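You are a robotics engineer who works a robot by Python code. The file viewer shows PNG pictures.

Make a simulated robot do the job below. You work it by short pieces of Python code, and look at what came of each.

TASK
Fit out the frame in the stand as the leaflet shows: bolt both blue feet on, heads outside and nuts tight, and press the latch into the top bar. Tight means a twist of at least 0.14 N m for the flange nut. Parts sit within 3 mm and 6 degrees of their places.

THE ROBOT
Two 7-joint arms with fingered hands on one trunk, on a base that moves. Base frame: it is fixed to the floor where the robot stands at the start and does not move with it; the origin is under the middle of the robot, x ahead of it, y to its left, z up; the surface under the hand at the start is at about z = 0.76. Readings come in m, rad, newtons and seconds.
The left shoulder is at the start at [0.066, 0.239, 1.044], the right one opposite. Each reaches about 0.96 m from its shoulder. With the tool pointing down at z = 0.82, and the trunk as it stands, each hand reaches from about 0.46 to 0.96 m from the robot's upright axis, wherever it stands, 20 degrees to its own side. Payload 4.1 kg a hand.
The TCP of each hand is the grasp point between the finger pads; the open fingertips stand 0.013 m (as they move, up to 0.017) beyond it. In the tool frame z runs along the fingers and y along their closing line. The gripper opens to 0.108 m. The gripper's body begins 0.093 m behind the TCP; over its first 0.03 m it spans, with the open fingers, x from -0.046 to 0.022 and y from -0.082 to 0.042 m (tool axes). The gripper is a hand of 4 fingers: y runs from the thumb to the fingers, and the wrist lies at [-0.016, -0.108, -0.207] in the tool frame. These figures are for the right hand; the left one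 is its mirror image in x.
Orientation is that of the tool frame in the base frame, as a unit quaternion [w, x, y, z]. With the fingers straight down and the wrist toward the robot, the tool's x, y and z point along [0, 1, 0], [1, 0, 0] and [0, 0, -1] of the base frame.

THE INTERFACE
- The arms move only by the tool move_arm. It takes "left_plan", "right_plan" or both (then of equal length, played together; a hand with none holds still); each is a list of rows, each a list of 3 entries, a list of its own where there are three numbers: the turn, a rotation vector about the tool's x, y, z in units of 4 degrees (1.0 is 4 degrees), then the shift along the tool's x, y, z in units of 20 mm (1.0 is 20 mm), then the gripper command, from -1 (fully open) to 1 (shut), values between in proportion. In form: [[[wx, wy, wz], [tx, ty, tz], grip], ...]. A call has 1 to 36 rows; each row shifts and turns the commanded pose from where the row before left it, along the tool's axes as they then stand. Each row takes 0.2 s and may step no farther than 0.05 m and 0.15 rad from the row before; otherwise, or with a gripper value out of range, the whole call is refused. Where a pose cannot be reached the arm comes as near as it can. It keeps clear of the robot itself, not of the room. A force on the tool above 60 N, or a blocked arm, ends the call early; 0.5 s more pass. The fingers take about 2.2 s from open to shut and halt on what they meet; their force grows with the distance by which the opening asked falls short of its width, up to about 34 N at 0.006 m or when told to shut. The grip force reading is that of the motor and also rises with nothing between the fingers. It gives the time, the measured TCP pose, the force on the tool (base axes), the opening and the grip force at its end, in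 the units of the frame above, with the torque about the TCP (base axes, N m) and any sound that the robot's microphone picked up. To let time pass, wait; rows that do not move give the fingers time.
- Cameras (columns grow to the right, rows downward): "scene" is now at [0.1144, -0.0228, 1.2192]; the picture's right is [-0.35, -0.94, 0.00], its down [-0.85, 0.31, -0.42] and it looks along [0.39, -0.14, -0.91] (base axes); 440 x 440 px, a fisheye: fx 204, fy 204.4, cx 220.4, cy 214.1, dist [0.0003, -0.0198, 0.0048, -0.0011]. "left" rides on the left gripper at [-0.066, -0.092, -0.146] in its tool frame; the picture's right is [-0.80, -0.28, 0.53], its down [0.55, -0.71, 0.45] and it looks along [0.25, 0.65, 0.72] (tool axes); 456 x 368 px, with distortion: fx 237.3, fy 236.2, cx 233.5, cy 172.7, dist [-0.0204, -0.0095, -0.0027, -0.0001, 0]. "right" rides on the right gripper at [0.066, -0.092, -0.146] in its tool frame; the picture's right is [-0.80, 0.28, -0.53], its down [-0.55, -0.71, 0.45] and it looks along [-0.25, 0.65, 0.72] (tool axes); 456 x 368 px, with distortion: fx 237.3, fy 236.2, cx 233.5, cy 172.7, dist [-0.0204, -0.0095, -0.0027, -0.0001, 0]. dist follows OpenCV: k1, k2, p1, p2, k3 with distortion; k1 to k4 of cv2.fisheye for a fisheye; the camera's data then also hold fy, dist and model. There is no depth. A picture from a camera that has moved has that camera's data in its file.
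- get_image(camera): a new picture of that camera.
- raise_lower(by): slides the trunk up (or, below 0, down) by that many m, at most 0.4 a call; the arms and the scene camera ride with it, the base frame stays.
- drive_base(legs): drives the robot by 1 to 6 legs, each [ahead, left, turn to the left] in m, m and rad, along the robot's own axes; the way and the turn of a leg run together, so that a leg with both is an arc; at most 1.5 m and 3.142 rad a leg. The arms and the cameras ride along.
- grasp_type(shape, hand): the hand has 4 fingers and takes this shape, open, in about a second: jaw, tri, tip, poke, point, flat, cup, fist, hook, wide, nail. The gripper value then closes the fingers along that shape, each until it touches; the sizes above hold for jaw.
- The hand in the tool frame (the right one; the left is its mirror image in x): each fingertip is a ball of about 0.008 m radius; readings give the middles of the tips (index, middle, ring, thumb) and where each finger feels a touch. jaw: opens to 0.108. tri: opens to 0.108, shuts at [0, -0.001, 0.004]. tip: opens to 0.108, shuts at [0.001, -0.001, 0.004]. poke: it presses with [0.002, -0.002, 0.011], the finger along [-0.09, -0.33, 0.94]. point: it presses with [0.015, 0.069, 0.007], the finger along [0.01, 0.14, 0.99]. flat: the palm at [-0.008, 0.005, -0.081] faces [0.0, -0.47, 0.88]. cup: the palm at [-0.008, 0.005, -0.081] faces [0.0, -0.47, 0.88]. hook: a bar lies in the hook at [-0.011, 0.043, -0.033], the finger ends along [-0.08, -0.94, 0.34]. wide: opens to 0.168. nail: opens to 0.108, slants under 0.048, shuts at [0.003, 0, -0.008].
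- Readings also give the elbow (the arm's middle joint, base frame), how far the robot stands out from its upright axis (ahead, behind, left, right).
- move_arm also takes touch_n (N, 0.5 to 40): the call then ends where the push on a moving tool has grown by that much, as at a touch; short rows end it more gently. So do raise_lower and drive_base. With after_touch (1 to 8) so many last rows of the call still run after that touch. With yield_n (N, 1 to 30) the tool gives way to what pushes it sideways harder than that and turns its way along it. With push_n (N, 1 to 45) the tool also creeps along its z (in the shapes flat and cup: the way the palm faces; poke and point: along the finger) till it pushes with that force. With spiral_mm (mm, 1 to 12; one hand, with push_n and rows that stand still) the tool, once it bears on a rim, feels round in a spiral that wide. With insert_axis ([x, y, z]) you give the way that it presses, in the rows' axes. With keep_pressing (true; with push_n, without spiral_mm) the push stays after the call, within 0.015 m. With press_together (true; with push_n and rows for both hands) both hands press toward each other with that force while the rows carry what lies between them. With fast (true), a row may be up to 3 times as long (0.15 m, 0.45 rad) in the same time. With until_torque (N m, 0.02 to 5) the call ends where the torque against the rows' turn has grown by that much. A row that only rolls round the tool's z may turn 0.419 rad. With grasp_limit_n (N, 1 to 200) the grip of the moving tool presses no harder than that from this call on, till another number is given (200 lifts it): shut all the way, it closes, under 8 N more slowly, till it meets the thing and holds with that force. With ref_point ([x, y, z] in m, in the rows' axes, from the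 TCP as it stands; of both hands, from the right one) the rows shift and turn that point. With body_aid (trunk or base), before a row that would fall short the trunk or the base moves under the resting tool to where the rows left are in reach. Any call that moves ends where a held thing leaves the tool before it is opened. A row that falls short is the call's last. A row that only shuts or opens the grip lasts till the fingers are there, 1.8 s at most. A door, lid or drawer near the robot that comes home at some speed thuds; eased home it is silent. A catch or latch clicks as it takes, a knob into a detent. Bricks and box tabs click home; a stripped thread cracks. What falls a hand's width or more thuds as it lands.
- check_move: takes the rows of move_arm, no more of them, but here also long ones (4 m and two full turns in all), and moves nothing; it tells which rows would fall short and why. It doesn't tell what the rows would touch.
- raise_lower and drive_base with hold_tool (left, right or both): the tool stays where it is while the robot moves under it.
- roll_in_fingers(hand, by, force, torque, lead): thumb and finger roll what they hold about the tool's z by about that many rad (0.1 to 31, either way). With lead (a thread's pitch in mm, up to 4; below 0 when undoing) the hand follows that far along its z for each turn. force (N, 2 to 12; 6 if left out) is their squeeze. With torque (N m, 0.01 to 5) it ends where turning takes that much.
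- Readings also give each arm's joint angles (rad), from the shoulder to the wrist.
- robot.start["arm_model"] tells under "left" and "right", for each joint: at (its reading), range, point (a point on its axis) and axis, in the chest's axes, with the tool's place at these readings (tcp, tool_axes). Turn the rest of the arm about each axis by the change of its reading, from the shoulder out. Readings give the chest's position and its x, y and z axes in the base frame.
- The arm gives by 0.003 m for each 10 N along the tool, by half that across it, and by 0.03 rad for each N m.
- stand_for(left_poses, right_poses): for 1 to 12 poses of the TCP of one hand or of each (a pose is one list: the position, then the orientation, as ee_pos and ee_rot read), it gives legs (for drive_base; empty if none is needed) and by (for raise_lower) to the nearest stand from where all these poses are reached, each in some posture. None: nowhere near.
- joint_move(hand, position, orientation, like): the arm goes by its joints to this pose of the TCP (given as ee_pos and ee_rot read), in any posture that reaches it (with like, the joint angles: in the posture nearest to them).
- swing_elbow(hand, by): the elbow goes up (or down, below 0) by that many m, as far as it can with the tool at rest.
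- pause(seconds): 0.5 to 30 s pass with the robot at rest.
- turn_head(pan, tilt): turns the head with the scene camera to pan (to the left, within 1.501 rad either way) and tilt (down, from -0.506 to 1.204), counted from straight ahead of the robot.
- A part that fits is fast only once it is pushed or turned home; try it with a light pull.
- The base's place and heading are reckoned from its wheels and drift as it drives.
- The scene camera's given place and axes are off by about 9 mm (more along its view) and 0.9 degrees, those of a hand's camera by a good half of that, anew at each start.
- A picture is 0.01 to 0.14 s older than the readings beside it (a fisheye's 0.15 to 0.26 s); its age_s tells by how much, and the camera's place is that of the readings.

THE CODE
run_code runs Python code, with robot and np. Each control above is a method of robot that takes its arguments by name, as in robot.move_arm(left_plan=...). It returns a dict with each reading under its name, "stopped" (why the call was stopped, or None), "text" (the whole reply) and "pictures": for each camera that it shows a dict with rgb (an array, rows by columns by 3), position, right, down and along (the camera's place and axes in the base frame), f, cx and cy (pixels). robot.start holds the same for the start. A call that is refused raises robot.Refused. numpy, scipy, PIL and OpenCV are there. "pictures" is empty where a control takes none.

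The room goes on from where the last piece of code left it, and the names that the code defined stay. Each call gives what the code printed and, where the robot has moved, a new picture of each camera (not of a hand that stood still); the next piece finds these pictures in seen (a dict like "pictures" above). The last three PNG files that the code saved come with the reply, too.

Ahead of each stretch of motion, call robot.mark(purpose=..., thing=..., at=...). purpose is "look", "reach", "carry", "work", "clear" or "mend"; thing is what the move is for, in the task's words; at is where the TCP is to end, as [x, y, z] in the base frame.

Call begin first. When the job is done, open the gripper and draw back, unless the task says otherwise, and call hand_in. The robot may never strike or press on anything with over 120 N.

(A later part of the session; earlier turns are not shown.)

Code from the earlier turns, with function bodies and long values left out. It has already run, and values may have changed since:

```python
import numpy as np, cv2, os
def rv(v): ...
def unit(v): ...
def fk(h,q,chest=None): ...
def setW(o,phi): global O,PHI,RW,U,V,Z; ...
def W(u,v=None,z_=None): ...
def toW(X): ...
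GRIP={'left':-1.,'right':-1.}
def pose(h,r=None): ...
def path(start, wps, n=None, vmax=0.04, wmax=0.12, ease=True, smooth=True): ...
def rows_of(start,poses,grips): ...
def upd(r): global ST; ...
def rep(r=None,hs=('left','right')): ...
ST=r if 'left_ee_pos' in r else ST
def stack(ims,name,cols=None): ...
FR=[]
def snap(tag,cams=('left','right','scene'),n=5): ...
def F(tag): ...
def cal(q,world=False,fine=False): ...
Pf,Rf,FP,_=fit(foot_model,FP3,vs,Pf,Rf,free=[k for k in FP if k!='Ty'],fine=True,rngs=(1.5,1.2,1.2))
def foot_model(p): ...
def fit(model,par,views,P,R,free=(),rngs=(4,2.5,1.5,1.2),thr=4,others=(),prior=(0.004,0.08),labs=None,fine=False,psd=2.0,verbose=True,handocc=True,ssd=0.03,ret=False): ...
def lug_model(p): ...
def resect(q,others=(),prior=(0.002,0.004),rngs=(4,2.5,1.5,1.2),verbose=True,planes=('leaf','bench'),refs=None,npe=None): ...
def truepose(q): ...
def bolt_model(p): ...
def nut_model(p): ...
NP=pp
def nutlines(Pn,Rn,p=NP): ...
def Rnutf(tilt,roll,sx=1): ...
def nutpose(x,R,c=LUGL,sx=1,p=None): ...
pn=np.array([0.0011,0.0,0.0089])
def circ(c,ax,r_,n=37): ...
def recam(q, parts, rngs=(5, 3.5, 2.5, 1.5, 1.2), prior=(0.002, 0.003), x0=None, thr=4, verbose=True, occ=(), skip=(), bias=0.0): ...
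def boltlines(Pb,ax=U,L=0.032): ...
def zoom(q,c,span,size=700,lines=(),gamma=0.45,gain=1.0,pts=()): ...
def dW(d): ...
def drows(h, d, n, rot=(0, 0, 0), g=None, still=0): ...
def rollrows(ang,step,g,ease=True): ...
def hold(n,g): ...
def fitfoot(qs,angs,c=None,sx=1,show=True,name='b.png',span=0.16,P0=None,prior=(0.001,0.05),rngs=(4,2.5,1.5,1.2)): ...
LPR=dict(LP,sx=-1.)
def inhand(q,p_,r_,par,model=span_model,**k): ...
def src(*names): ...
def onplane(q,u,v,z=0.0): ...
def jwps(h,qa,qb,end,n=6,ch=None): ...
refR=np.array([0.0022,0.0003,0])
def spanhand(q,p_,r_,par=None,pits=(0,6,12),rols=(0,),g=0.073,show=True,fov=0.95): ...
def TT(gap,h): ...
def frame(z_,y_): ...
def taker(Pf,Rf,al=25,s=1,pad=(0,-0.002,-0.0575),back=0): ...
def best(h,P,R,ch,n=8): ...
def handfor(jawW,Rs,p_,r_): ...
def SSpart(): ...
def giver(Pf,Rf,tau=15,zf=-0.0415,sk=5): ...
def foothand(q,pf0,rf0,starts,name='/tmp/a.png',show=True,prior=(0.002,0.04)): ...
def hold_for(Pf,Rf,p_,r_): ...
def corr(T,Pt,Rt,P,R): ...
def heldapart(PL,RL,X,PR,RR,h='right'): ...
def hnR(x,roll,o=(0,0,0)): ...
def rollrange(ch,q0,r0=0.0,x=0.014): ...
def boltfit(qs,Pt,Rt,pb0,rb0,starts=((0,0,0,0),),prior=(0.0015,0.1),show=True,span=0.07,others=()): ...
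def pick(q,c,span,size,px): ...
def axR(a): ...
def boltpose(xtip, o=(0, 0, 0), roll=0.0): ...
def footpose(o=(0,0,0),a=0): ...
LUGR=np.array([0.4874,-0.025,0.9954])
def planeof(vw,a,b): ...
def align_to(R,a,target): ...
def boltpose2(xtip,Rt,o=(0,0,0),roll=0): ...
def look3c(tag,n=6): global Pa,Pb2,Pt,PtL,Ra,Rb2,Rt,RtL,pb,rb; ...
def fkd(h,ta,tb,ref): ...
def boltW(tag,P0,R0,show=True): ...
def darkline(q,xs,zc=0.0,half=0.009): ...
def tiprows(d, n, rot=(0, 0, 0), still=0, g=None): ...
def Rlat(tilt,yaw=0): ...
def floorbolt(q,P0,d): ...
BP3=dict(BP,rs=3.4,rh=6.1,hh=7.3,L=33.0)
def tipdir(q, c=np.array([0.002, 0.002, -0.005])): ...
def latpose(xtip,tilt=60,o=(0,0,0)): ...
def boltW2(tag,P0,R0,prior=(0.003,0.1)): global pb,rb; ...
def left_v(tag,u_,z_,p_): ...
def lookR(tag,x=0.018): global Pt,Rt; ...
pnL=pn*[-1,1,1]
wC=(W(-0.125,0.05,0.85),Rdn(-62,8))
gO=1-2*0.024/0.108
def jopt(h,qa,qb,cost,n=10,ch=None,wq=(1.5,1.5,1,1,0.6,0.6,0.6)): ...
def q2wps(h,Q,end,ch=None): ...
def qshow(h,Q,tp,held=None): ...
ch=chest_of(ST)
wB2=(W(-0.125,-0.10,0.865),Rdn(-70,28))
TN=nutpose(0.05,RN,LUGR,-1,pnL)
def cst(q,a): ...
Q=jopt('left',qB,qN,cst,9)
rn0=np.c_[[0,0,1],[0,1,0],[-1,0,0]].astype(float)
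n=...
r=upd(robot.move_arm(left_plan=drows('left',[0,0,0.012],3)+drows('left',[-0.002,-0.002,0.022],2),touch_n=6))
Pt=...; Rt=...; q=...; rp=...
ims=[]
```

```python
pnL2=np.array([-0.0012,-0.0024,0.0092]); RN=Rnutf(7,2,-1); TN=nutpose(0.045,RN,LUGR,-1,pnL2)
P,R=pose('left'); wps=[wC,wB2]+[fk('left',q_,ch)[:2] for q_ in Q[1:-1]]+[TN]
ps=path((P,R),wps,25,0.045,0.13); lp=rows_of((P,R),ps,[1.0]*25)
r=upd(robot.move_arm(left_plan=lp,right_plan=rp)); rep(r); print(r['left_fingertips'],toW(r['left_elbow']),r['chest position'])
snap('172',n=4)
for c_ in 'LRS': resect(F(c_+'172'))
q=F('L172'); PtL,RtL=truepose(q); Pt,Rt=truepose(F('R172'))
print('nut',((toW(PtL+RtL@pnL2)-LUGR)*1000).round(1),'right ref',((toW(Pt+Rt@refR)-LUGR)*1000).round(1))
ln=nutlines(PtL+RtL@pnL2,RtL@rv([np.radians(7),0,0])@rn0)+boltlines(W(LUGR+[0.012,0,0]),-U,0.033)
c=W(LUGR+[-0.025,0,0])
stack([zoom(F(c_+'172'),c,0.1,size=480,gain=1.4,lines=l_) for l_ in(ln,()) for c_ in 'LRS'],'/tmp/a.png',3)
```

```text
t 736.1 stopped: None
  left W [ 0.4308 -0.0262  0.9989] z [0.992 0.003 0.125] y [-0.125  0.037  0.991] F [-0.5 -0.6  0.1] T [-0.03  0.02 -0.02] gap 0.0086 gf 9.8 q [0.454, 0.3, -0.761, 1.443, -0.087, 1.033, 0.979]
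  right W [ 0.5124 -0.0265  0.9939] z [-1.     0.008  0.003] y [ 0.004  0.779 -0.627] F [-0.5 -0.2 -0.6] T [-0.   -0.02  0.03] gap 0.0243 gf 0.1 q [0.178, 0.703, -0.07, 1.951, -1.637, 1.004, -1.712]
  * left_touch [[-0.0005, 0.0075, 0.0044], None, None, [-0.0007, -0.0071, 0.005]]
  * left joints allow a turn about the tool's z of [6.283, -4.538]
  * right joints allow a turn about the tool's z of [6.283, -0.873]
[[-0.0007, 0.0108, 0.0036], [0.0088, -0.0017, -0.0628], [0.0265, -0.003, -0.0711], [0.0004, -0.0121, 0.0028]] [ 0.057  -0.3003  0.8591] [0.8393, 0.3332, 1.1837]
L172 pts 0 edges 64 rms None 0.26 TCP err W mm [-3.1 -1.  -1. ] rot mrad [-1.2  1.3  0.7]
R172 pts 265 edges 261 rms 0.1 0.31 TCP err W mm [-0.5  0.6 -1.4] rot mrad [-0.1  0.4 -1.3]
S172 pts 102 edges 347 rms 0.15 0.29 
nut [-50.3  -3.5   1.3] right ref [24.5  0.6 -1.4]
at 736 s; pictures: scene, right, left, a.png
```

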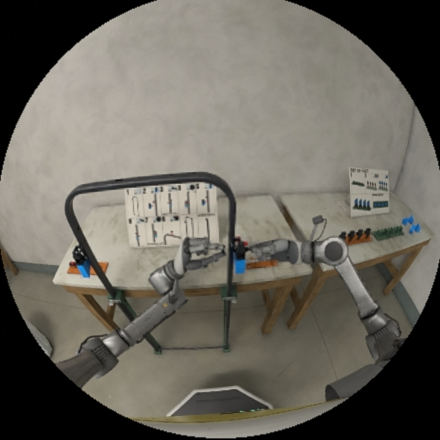

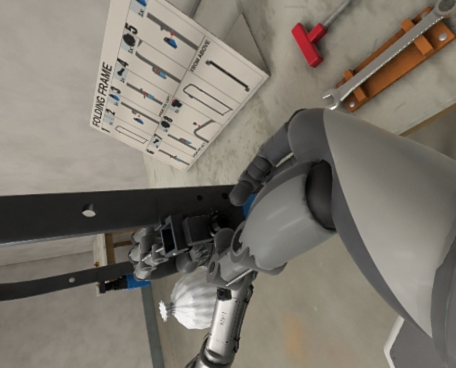

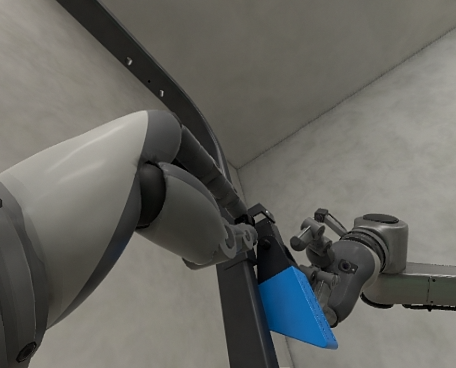

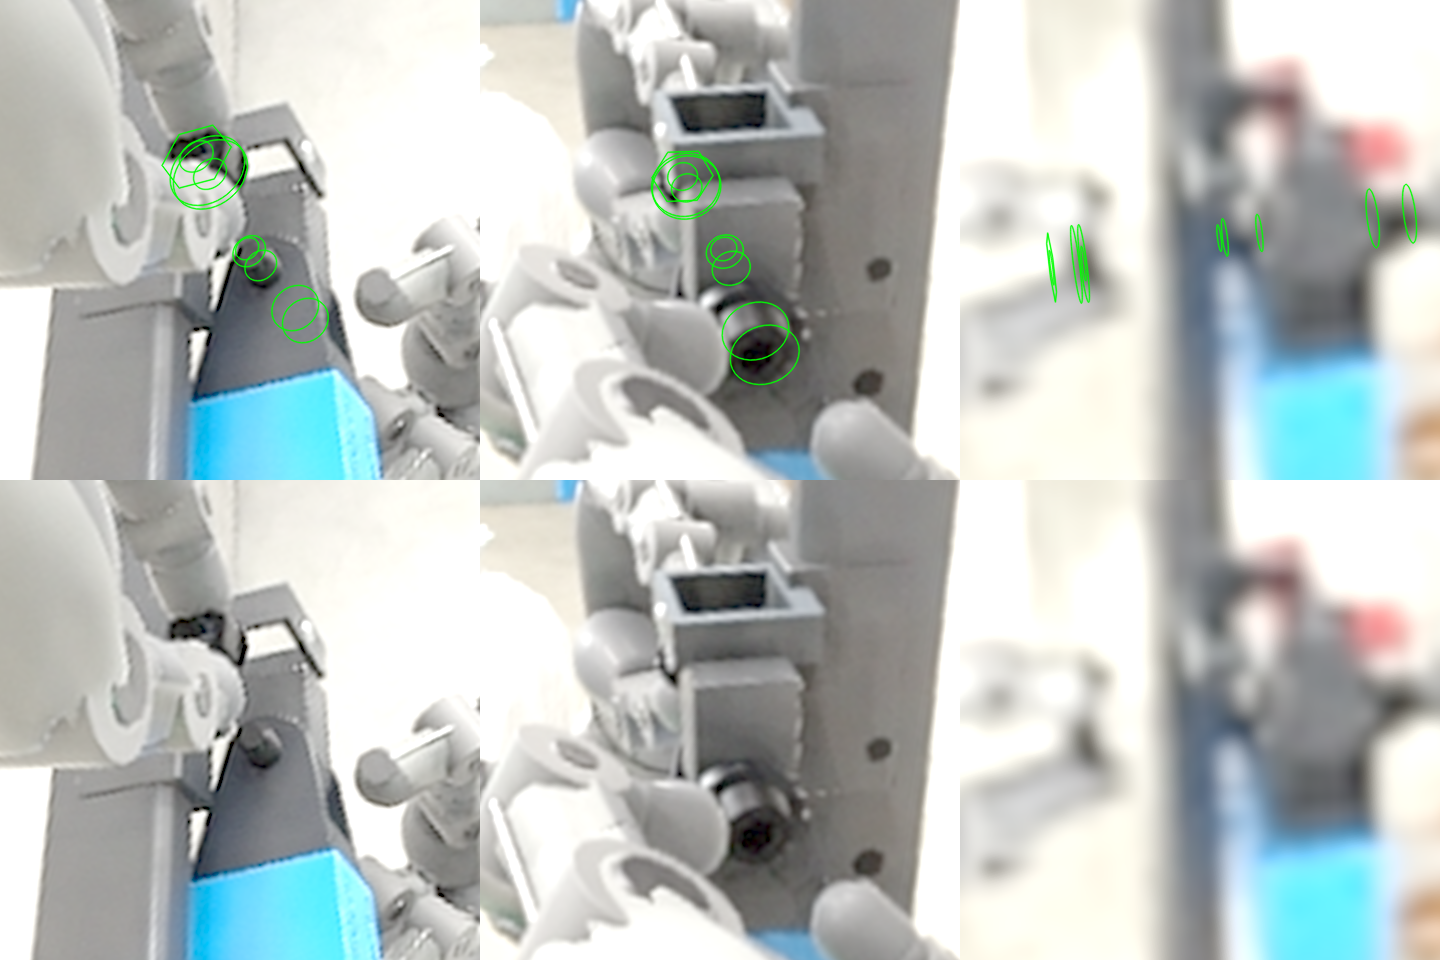

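```python
qs=[F(c_+'172') for c_ in 'LRS']
Pf,Rf=fitfoot(qs,(-3,-7),LUGR,-1,show=False)
RB=np.c_[-U,-V,Z]; ls=(lug_model(LPR)[3],W(LUGR),RW); fs_=(foot_model(FP)[3],Pf,Rf)
Pb_,Rb_,_,_=fit(bolt_model,BP3,[(q_,None) for q_ in qs],W(LUGR+[0.0115,0,0]),RB,fine=True,others=[ls,fs_],prior=(0.001,0.02),ssd=0.005,rngs=(2.5,1.5,1.2),handocc=False)
tipW=Pb_+0.033*Rb_[:,0]; print('head',((toW(Pb_)-LUGR)*1000).round(1),'tip',((toW(tipW)-LUGR)*1000).round(1))
q=F('L172'); recam(q,[(lug_model,LPR,W(LUGR),RW),(foot_model,FP,Pf,Rf),(bolt_model,BP3,Pb_,Rb_)],rngs=(2.5,1.5,1.2),x0=q['e'],prior=(0.004,0.003))
PtL,RtL=truepose(q); print('nut',((toW(PtL+RtL@pnL2)-LUGR)*1000).round(1))
rn1=rv([np.radians(7),0,0])@rn0
for p0_ in (pnL2,pnL):
    pn2,rn2,_,(Pn,Rn)=inhand(q,p0_,rn1,NP,model=nut_model,prior=(0.001,0.1),ssd=0.01,handocc=False,rngs=(2,1.5,1.2)); print((pn2*1000).round(1),rn2[:,0].round(3))
ln=nutlines(PtL+RtL@pnL2,RtL@rn1); lb=boltlines(Pb_,Rb_[:,0],0.033)
stack([zoom(q,PtL+RtL@pnL2,0.04,size=480,gain=2.0,lines=ln),zoom(q,tipW,0.04,size=480,gain=2.0,lines=lb),zoom(F('S172'),PtL+RtL@pnL2,0.06,size=480,gain=1.0,lines=ln),zoom(q,PtL+RtL@pnL2,0.04,size=480,gain=2.0),zoom(q,tipW,0.04,size=480,gain=2.0),zoom(F('S172'),PtL+RtL@pnL2,0.06,size=480,gain=1.0)],'/tmp/a.png',3)
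```

```text
-3 score 233.4 rel to lug mm [-1.58 -0.99 -3.33] rot deg [-5.77 -2.1  -1.79]
-7 score 232.4 rel to lug mm [-1.24 -1.01 -3.09] rot deg [-5.8  -2.01 -2.05]
n [28, 29, 45] rms px 0.28 moved mm [ 0.9 -0.  -0.4] deg [ 0.2  1.  -1.3] sd [0.23 0.09 0.2 ] [1.12 0.4  0.36] scale [0.001 0.001 0.001] {}
head [12.4 -0.  -0.4] tip [-20.6   0.7  -1. ]
n 176 rms 0.25 TCP err W mm [-3.2 -0.9 -0.9] rot mrad [-2.5 -1.4  1.2]
nut [-50.4  -3.4   1.4]
n [27] rms px 0.3 moved mm [-0.2  0.8 -0.9] deg [-6.2  8.1 -7.6] sd [0.65 0.51 0.59] [2.63 2.3  2.03] scale [0.007] {}
[-0.4 -3.3  8.9] [ 0.133 -0.257  0.957]
n [19] rms px 0.17 moved mm [ 0.6 -0.9  0.2] deg [ 4.7 -3.3 -2. ] sd [0.66 0.57 0.63] [2.11 2.64 3.35] scale [-0.003] {}
[-2.1  0.   9.5] [-0.055 -0.158  0.986]
at 736 s; pictures: a.png
```

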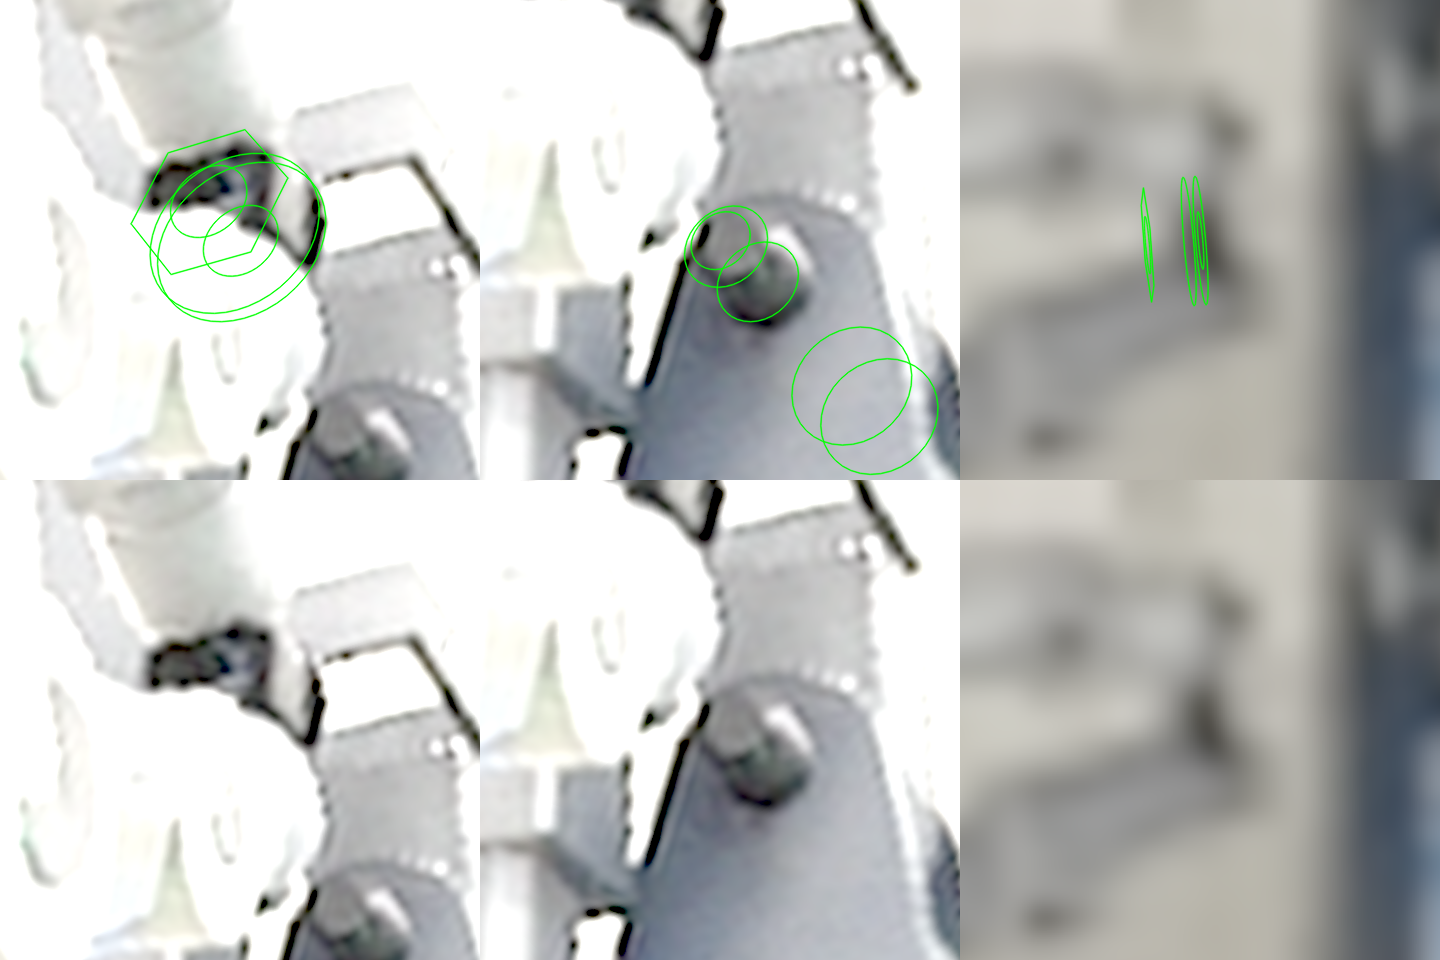

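```python
tl=np.array([[-0.0012,0.011,0.0038],[-0.0001,-0.0127,0.003]])
def balls(P,R,q_,tl=tl,r_=0.008):
    cp=cal(q_,fine=True)['position']; return [circ(P+R@t,unit(P+R@t-cp),r_) for t in tl]
PLr,RLr=pose('left'); ims=[]
for (P_,R_) in((PtL,RtL),(PLr,RLr),None):
    pass
```

```text
Traceback (most recent call last):
  File "code387", line 5, in <module>
    for (P_,R_) in((PtL,RtL),(PLr,RLr),None):
        ^^^^^^^
TypeError: cannot unpack non-iterable NoneType object
at 736 s; pictures: none, as the robot has not moved
```

```python
PLr,RLr=pose('left'); ims=[]; c=PtL+RtL@pnL2
for cam in 'RS':
    q_=F(cam+'172')
    for T_ in((PtL,RtL),(PLr,RLr),None):
        ln=() if T_ is None else balls(*T_,q_)+nutlines(T_[0]+T_[1]@pnL2,T_[1]@rn1)[:1]
        ims.append(zoom(q_,c,0.06,size=480,gain=1.3 if cam=='R' else 1.0,lines=ln))
stack(ims,'/tmp/a.png',3)
for cam in 'LRS': print(cam,(RW.T@unit(c-cal(F(cam+'172'),fine=True)['position'])).round(2))
```

```text
L [0.76 0.34 0.55]
R [-0.9   0.13 -0.41]
S [ 0.08  0.69 -0.72]
at 736 s; pictures: a.png
```

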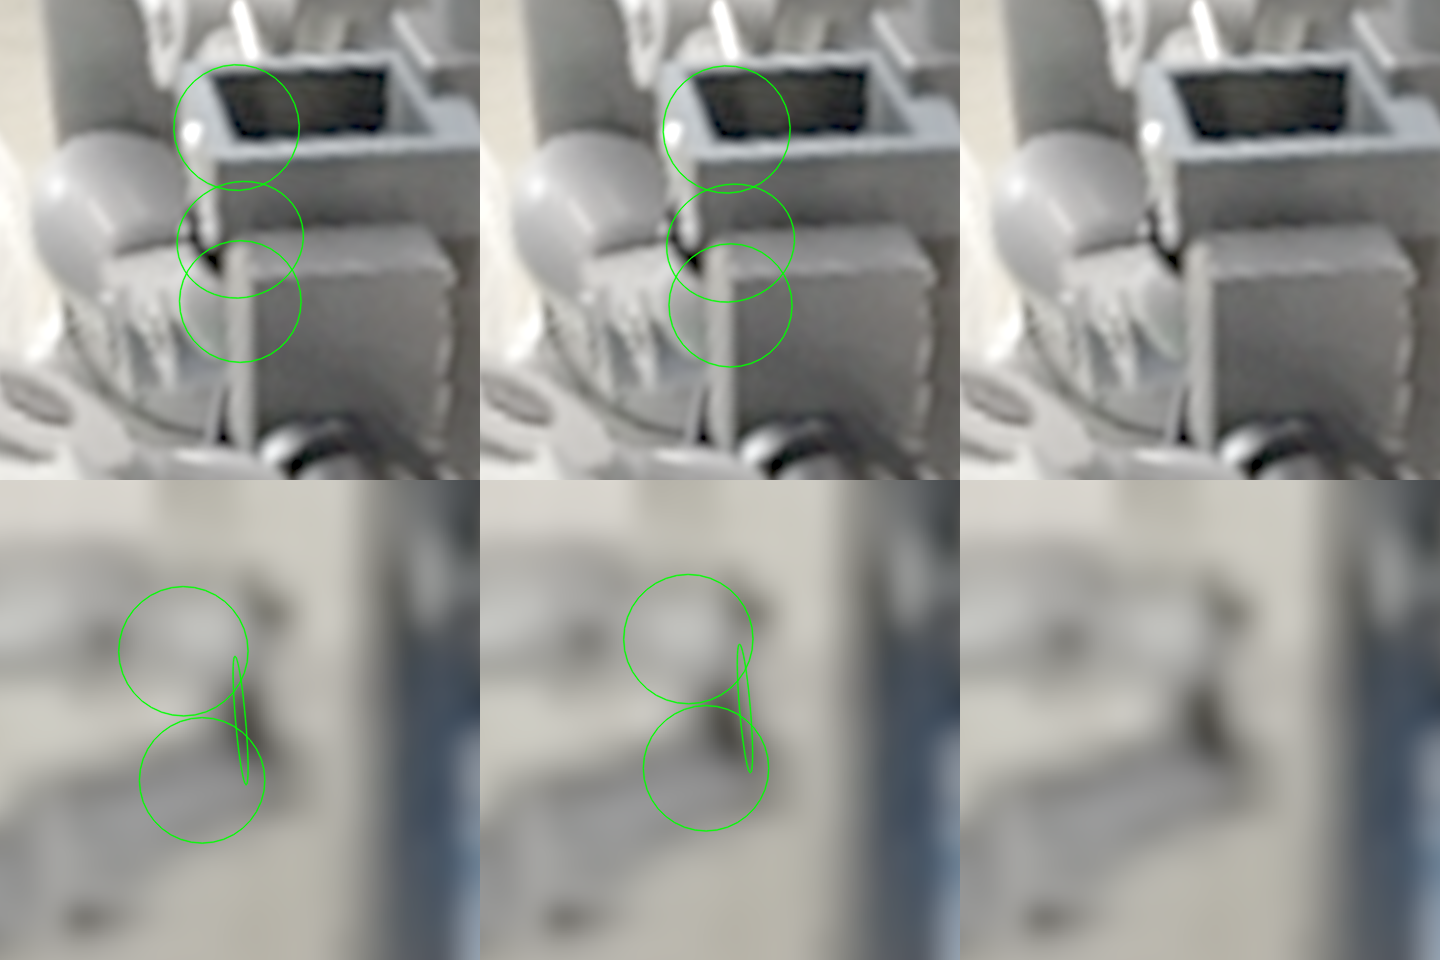

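```python
robot.mark(purpose='carry',thing='second flange nut onto the bolt',at=[float(x) for x in pose('left')[0]+dW([0.0215,0.0024,-0.0035])])
lp=drows('left',[0.011,0.0024,-0.0035],3)+drows('left',[0.0105,0,0],3,still=1)
rp=drows('right',[-0.006,-0.0006,0.0009],3)+drows('right',[-0.005,0,0],3,still=1)
r=upd(robot.move_arm(left_plan=lp,right_plan=rp,touch_n=4)); rep(r)
def lookN(tag,prev,xn=None):
    global PtL,RtL,Pt,Rt
    snap(tag,n=4)
    for c_ in 'RS': resect(F(c_+tag))
    q=F('L'+tag); recam(q,[(lug_model,LPR,W(LUGR),RW),(foot_model,FP,Pf,Rf)],rngs=(2.5,1.5,1.2),x0=F('L'+prev)['e'],prior=(0.003,0.003))
    PtL,RtL=truepose(q); Pt,Rt=truepose(F('R'+tag)); PLr,RLr=pose('left')
    print('nut cam',((toW(PtL+RtL@pnL2)-LUGR)*1000).round(1),'reading',((toW(PLr+RLr@pnL2)-LUGR)*1000).round(1),'right ref',((toW(Pt+Rt@refR)-LUGR)*1000).round(1))
    print('L',fkd('left','L'+prev,'L'+tag,pnL2),'R',fkd('right','L'+prev,'L'+tag,refR))
    c=W(LUGR+[-0.02,0,0]); ims=[]
    for ov in(1,0):
        for cam in 'LRS':
            q_=F(cam+tag); T_=(PtL,RtL) if cam=='L' else (PLr,RLr)
            ln=(nutlines(T_[0]+T_[1]@pnL2,T_[1]@rn1)[:1]+(balls(*T_,q_) if cam!='L' else [])+boltlines(W(LUGR+[0.0122,0,-0.0005]),-U,0.033)) if ov else ()
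            ims.append(zoom(q_,c if cam!='R' else W(LUGR),0.07,size=480,gain=1.1 if cam=='S' else 1.6,lines=ln))
    stack(ims,'/tmp/a.png',3)
lookN('173','172')
```

```text
t 737.7 stopped: None
  left W [ 0.4507 -0.0202  0.9962] z [0.992 0.002 0.124] y [-0.124  0.036  0.992] F [0.  0.2 0.6] T [-0.02  0.01  0.03] gap 0.0086 gf 9.7 q [0.476, 0.26, -0.777, 1.398, -0.087, 1.033, 0.958]
  right W [ 0.5021 -0.0285  0.9946] z [-1.     0.008  0.003] y [ 0.004  0.779 -0.627] F [ 0.9  0.3 -0.6] T [-0.02  0.   -0.01] gap 0.0243 gf 0.0 q [0.187, 0.696, -0.087, 1.969, -1.665, 0.997, -1.681]
  * left_touch [[0.0006, 0.0077, 0.0045], None, None, [-0.001, -0.007, 0.0042]]
  * left joints allow a turn about the tool's z of [6.283, -4.538]
  * right joints allow a turn about the tool's z of [6.283, -0.873]
R173 pts 266 edges 263 rms 0.11 0.32 TCP err W mm [-0.3  0.9 -0.5] rot mrad [-0.2  0.6 -0.9]
S173 pts 94 edges 320 rms 0.17 0.3 
n 149 rms 0.29 TCP err W mm [-2.3 -1.7 -1.4] rot mrad [-5.2 -2.2 -0.9]
nut cam [-29.5   1.8  -1.7] reading [-27.2   3.5  -0.4] right ref [14.4 -1.   0.2]
L (array([20.76,  4.52, -3.74]), array([19.94,  6.04, -2.71])) R (array([-10.79,  -2.27,   0.86]), array([-10.29,  -1.95,   0.7 ]))
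at 738 s; pictures: scene, right, left, a.png
```

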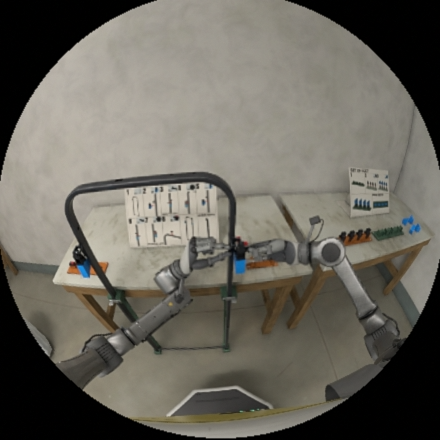

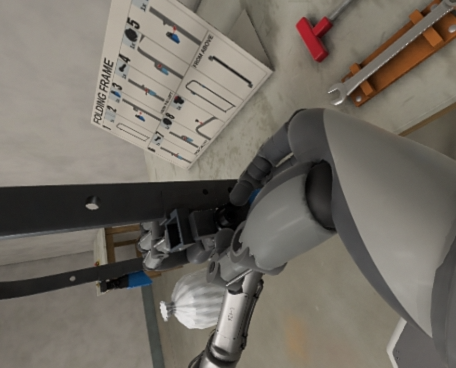

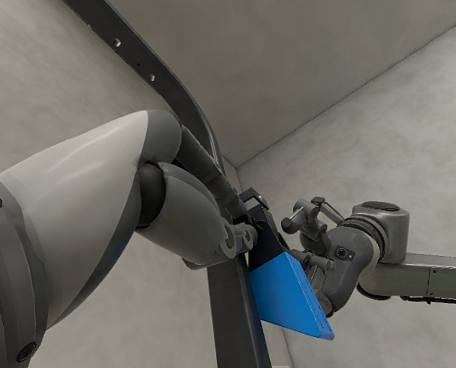

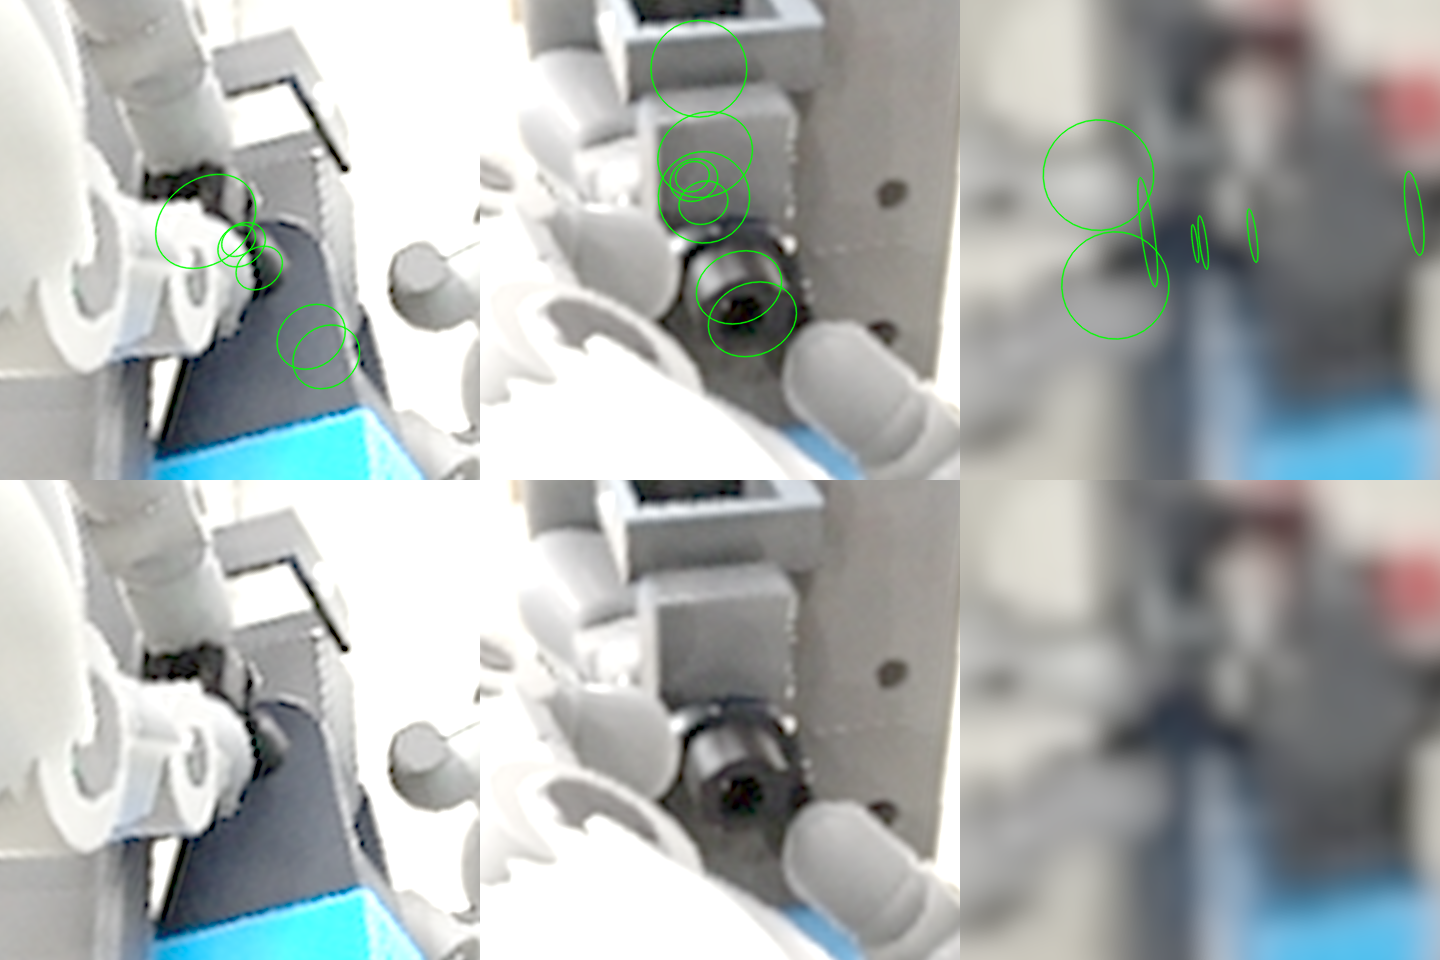

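```python
r=upd(robot.move_arm(left_plan=drows('left',[0.002,-0.002,-0.0002],2,still=1),right_plan=drows('right',[-0.0012,0.001,-0.0007],2,still=1),touch_n=4))
robot.mark(purpose='reach',thing='head of the right bolt',at=[float(x) for x in pose('right')[0]])
r=upd(robot.move_arm(right_plan=hold(1,1.0),grasp_limit_n=18)); GRIP['right']=1.0; rep(r)
lookN('174','173')
```

```text
t 740.3 stopped: None
  left W [ 0.4533 -0.0232  0.9939] z [0.992 0.003 0.123] y [-0.123  0.035  0.992] F [-0.8 -0.1  0. ] T [0.02 0.02 0.02] gap 0.0065 gf 10.0 q [0.471, 0.258, -0.778, 1.401, -0.089, 1.031, 0.955]
  right W [ 0.5013 -0.0269  0.9923] z [-1.     0.008  0.003] y [ 0.004  0.779 -0.627] F [ 2.  -1.1  0.5] T [-0.03 -0.01 -0.08] gap 0.0055 gf 18.5 q [0.192, 0.693, -0.093, 1.963, -1.67, 0.995, -1.679]
  * left_mean force [-0.06, 0.32, -0.3]
  * left_touch [[-0.0009, 0.0055, 0.0046], None, None, [-0.0006, -0.0075, 0.004]]
  * right_mean force [1.89, 0.93, 0.31]
  * right_touch [[0.0025, 0.0069, -0.002], None, None, [0.0018, -0.0061, -0.0038]]
  * right joints allow a turn about the tool's z of [6.283, -0.873]
R174 pts 262 edges 260 rms 0.11 0.3 TCP err W mm [-1.1  0.9  0.6] rot mrad [-0.1 -0.4 -1.8]
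S174 pts 95 edges 307 rms 0.16 0.29 
n 138 rms 0.34 TCP err W mm [-3.7 -2.  -1.6] rot mrad [-19.4  -4.4   1.3]
nut cam [-28.5  -1.4  -4.2] reading [-24.7   0.6  -2.7] right ref [12.9  0.6 -0.9]
L (array([ 0.65, -1.69, -1.37]), array([ 2.52, -2.97, -2.31])) R (array([-2.03,  2.25, -1.75]), array([-0.74,  1.55, -2.3 ]))
at 741 s; pictures: scene, right, a.png
```

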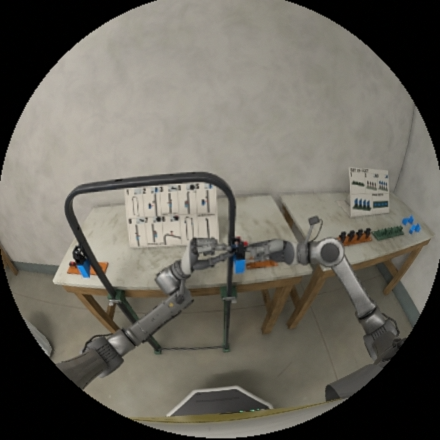

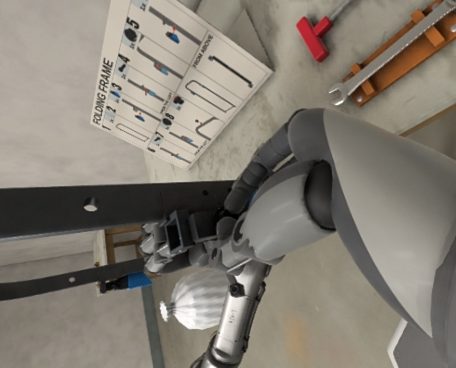

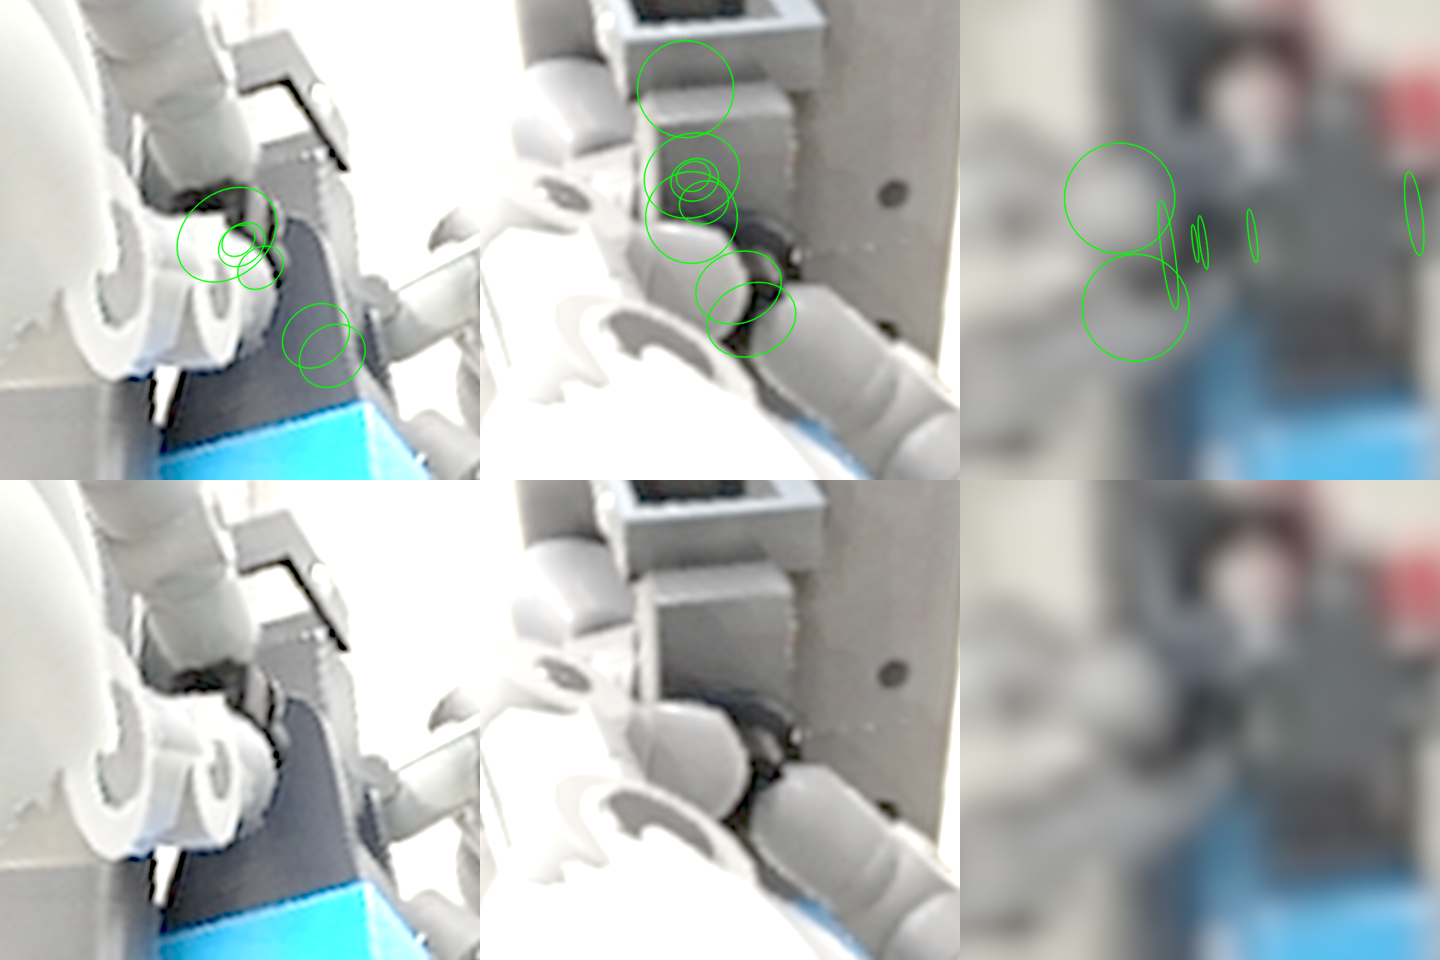

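```python
robot.mark(purpose='work',thing='start the second nut on the bolt',at=[float(x) for x in pose('left')[0]+dW([0.0075,0,0.001])])
r=upd(robot.move_arm(left_plan=drows('left',[0.002,0,0.001],1)+drows('left',[0.006,0,0],4,still=1),touch_n=4)); rep(r)
lookN('175','173')
```

```text
t 742.5 stopped: stopped in row 6 (left hand): the force on the tool changed by as much as was asked; the commanded pose now lies on the row's line, as far along as the tool got
  left W [ 0.4599 -0.0234  0.9945] z [0.993 0.    0.122] y [-0.122  0.036  0.992] F [ 0.   0.1 -0.5] T [0.01 0.05 0.  ] gap 0.0064 gf 10.6 q [0.476, 0.248, -0.784, 1.398, -0.093, 1.023, 0.951]
  right W [ 0.5012 -0.0261  0.9946] z [-1.     0.008  0.003] y [ 0.004  0.779 -0.627] F [1.4 0.4 1.2] T [ 0.02 -0.02 -0.06] gap 0.0055 gf 17.4 q [0.194, 0.695, -0.091, 1.962, -1.667, 0.997, -1.679]
  * left_touch [[-0.0006, 0.0062, 0.0041], None, None, [-0.0014, -0.0082, 0.0053]]
  * right_touch [[0.0027, 0.0074, 0.0], None, None, [0.0025, -0.0065, -0.0036]]
  * left joints allow a turn about the tool's z of [6.283, -3.665]
  * stopped in row 6 (left hand) the force on the tool changed by as much as was asked; the commanded pose now lies on the row's line, as far along as the tool got
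R175 pts 266 edges 260 rms 0.11 0.3 TCP err W mm [-0.2  0.3 -0.9] rot mrad [ 0.5 -0.8 -2.5]
S175 pts 99 edges 305 rms 0.15 0.31 
n 133 rms 0.34 TCP err W mm [-4.2 -1.7 -0.6] rot mrad [-12.1  -5.4  -1.4]
nut cam [-22.3  -1.5  -2.6] reading [-18.1   0.3  -2.1] right ref [13.6  0.8 -0.2]
L (array([ 7.48, -2.86, -0.79]), array([ 9.17, -3.25, -1.72])) R (array([-1.6 ,  2.67, -0.39]), array([-0.9 ,  2.39,  0.  ]))
at 743 s; pictures: scene, left, a.png
```

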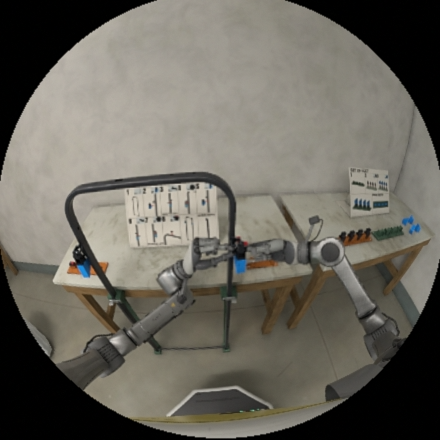

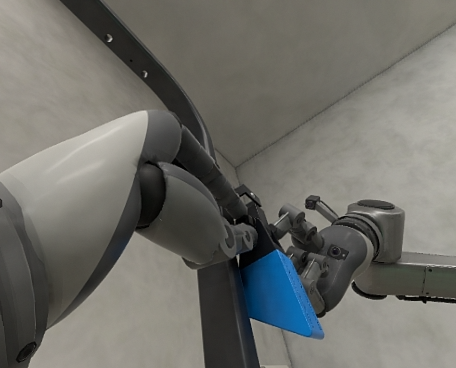

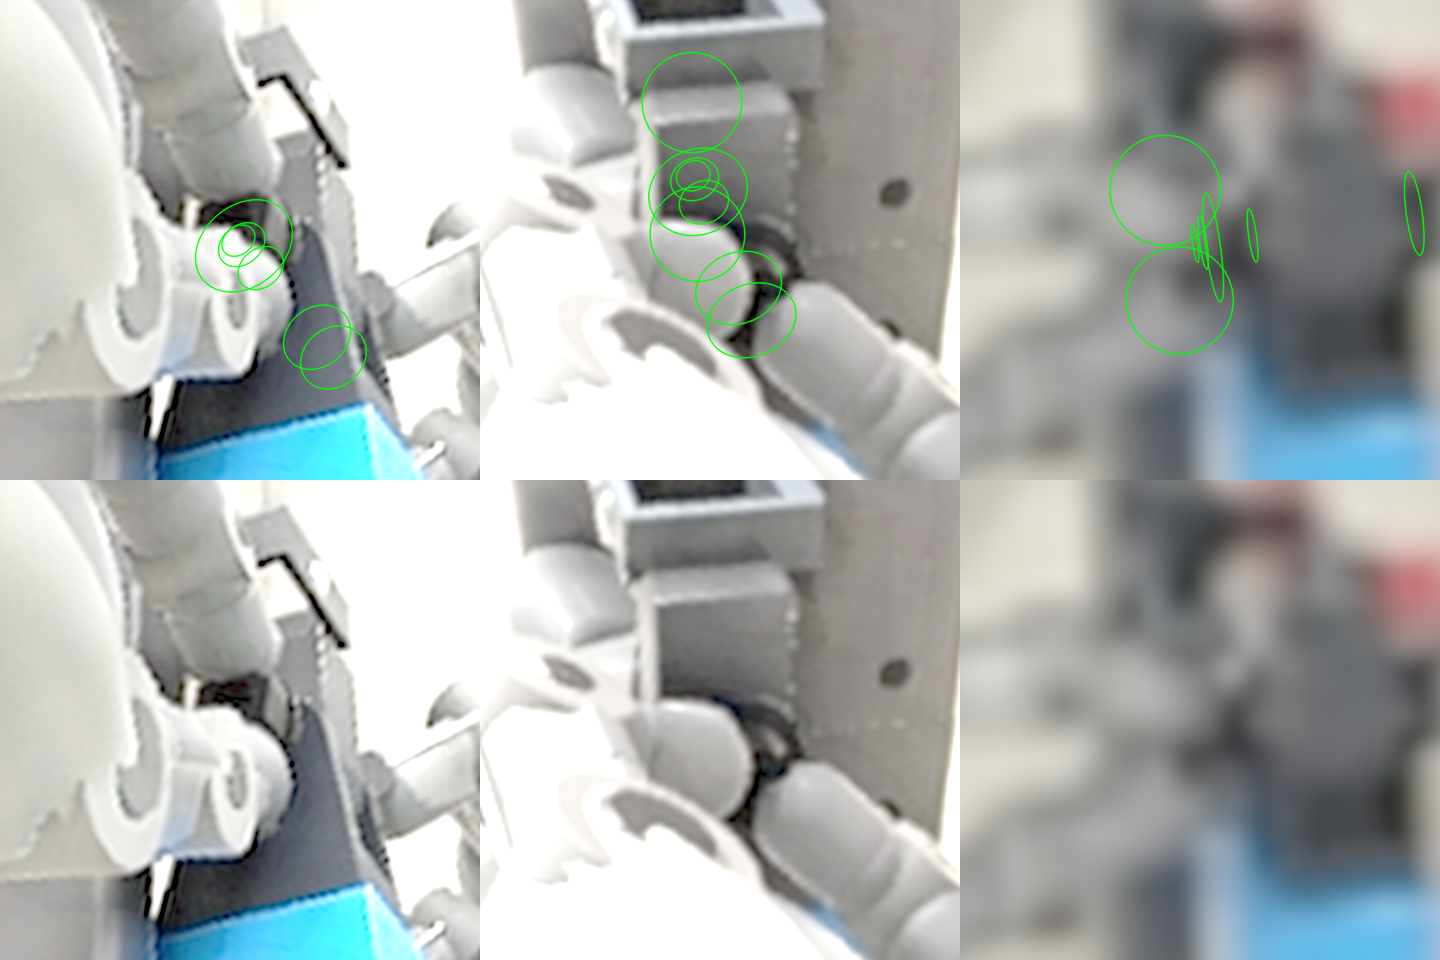

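```python
robot.mark(purpose='work',thing='screw the right bolt into its nut',at=[float(x) for x in pose('right')[0]])
r=upd(robot.move_arm(left_plan=hold(3,1.0),push_n=2.5,keep_pressing=True)); rep(r,['left'])
r=upd(robot.move_arm(right_plan=rollrows(4.9,0.25,1.0),ref_point=refR.tolist(),until_torque=0.15)); rep(r)
def rollnow():
    R=pose('right')[1]; return float(np.arctan2(-(R[:,1]@Z),R[:,1]@V))
print(rollnow())
lookN('176','175')
```

```text
t 743.9 stopped: None
  left W [ 0.4602 -0.0235  0.9944] z [ 0.992 -0.001  0.123] y [-0.123  0.035  0.992] F [-1.5  0.1  0.2] T [-0.    0.09  0.03] gap 0.0085 gf 4.3 q [0.476, 0.248, -0.784, 1.398, -0.093, 1.023, 0.949]
  * left_mean force [-1.41, -0.97, -0.26]
  * left_still pressing with 2.5
  * left_touch [[-0.0001, 0.0057, 0.0042], None, None, [0.0009, -0.0077, 0.0063]]
  * right_mean force [1.35, 0.14, 0.94]
  * right_touch [[0.0031, 0.0065, -0.0003], None, None, [0.0021, -0.005, -0.0059]]
  * left joints allow a turn about the tool's z of [6.283, -3.665]
t 748.5 stopped: None
  left W [ 0.4609 -0.0247  0.9959] z [ 0.992 -0.001  0.125] y [-0.125  0.037  0.991] F [-1.4  1.2  0.4] T [ 0.01  0.01 -0.03] gap 0.0091 gf 9.9 q [0.476, 0.244, -0.784, 1.398, -0.091, 1.023, 0.949]
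  right W [ 0.5025 -0.0229  0.9935] z [-1.     0.008  0.006] y [0.01  0.762 0.648] F [ 2.9  0.9 -2.6] T [ 0.01 -0.03  0.04] gap 0.0048 gf 18.0 q [0.178, 0.803, -0.627, 1.906, 0.176, 0.534, 1.599]
  * left_still pressing with 2.5
  * left_touch [[-0.002, 0.0058, 0.0039], None, None, [-0.0007, -0.0073, 0.0042]]
  * right_touch [[0.002, 0.0061, -0.0019], None, None, [0.0023, -0.0062, -0.0013]]
  * right joints allow a turn about the tool's z of [3.665, -5.76]
-0.705078584921552
R176 pts 25 edges 247 rms 0.16 0.29 TCP err W mm [-0.3  0.2  0.9] rot mrad [-0.   0.3  1.1]
S176 pts 95 edges 295 rms 0.19 0.3 
n 112 rms 0.28 TCP err W mm [-0.5  1.7  0.1] rot mrad [-1.  -1.4  5.5]
nut cam [-17.6   0.7  -0.6] reading [-17.1  -1.   -0.7] right ref [14.8  1.1  0.9]
L (array([ 1.8 , -0.04, -0.14]), array([ 0.99, -1.3 ,  1.43])) R (array([ 0.87, -0.02, -1.08]), array([ 1.26,  0.42, -0.75]))
at 749 s; pictures: scene, right, a.png
```

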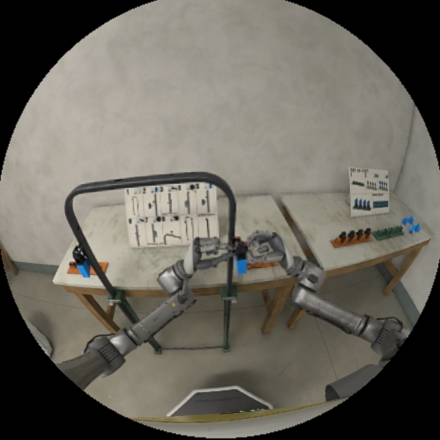

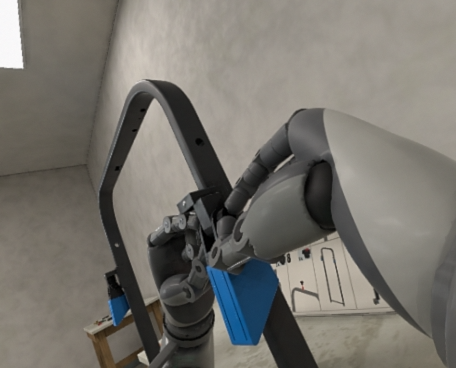

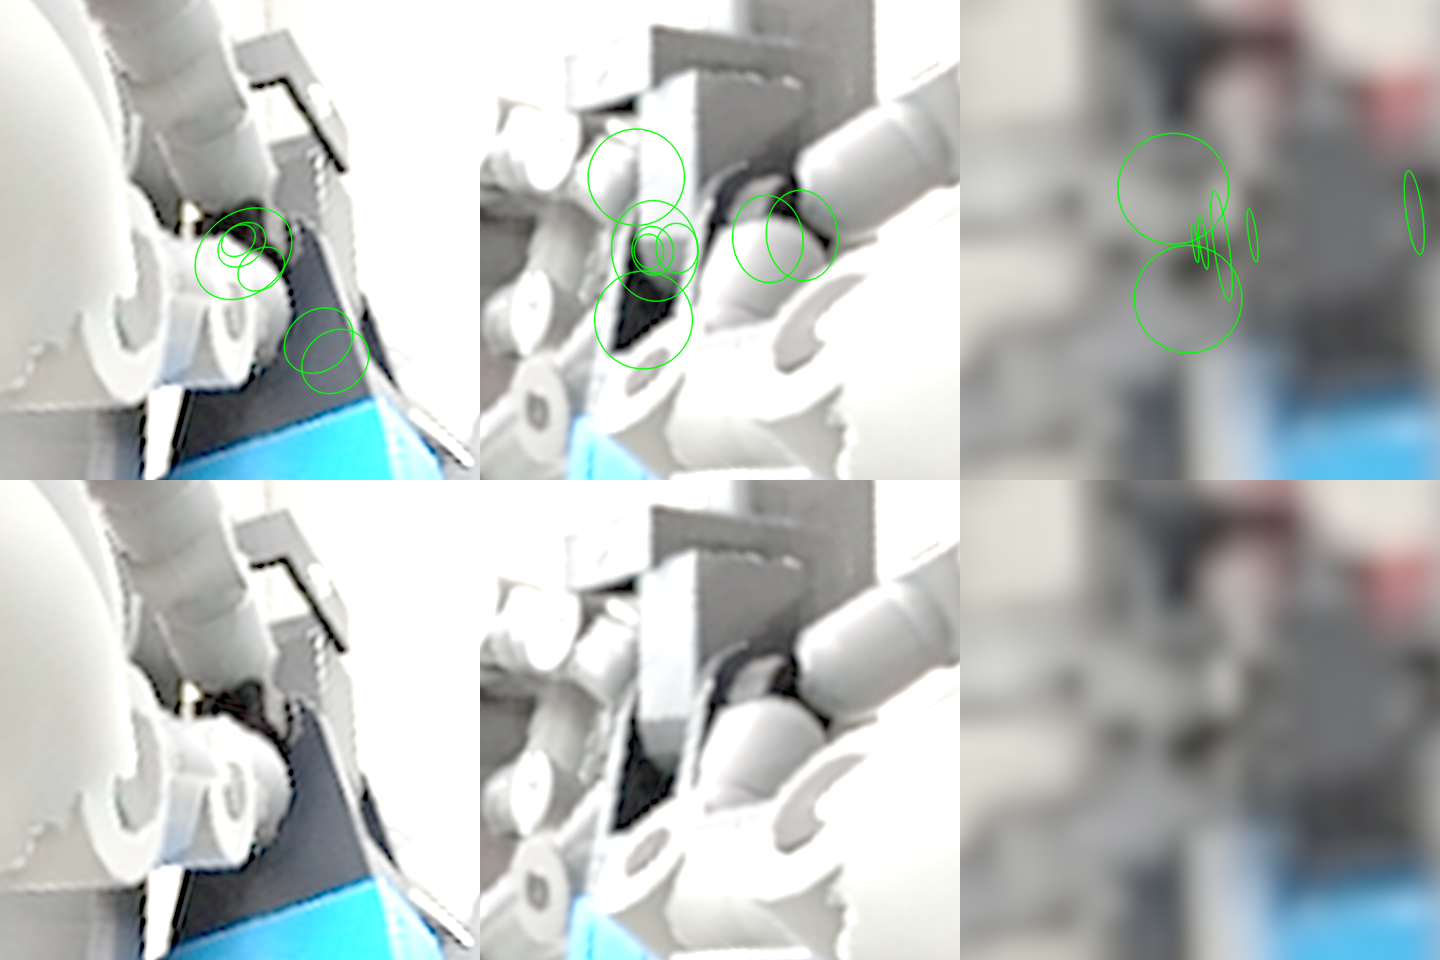

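```python
r=upd(robot.move_arm(left_plan=drows('left',[-0.0025,0,0],2,still=5))); rep(r)
print('mean W',RW.T@r['left_mean force'],RW.T@r['right_mean force'])
lookN('177','176')
```

```text
t 754.6 stopped: None
  left W [ 0.4605 -0.0231  0.9956] z [0.992 0.001 0.125] y [-0.125  0.037  0.991] F [0.9 0.6 0.7] T [-0.02  0.02 -0.03] gap 0.009 gf 10.1 q [0.476, 0.248, -0.782, 1.403, -0.093, 1.019, 0.951]
  right W [ 0.502  -0.0228  0.9934] z [-1.     0.014  0.003] y [0.013 0.761 0.649] F [ 2.  -0.3 -2.3] T [0.01 0.01 0.  ] gap 0.0052 gf 17.9 q [0.178, 0.801, -0.625, 1.908, 0.175, 0.531, 1.593]
  * left_mean force [0.57, 0.7, 0.04]
  * left_touch [[-0.0023, 0.0055, 0.0035], None, None, [-0.0015, -0.0073, 0.0042]]
  * right_mean force [1.92, -0.2, -1.96]
  * right_touch [[0.0014, 0.0072, -0.0008], None, None, [0.0019, -0.0061, -0.0017]]
  * left joints allow a turn about the tool's z of [6.283, -3.665]
mean W [0.6823 0.5911 0.04  ] [ 1.8566 -0.5286 -1.96  ]
R177 pts 22 edges 239 rms 0.13 0.28 TCP err W mm [-0.7  0.6  1.1] rot mrad [ 2.9 -0.5  3.9]
S177 pts 94 edges 301 rms 0.16 0.3 
n 107 rms 0.32 TCP err W mm [-1.5 -0.6 -0.5] rot mrad [-0.2 -1.9  4.2]
nut cam [-19.    0.   -1.5] reading [-17.5   0.6  -1. ] right ref [13.9  1.7  0.9]
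L (array([-1.14,  0.53,  0.9 ]), array([-0.43,  1.62, -0.3 ])) R (array([-0.37,  0.4 ,  0.78]), array([-0.5 ,  0.09, -0.1 ]))
at 755 s; pictures: scene, a.png
```

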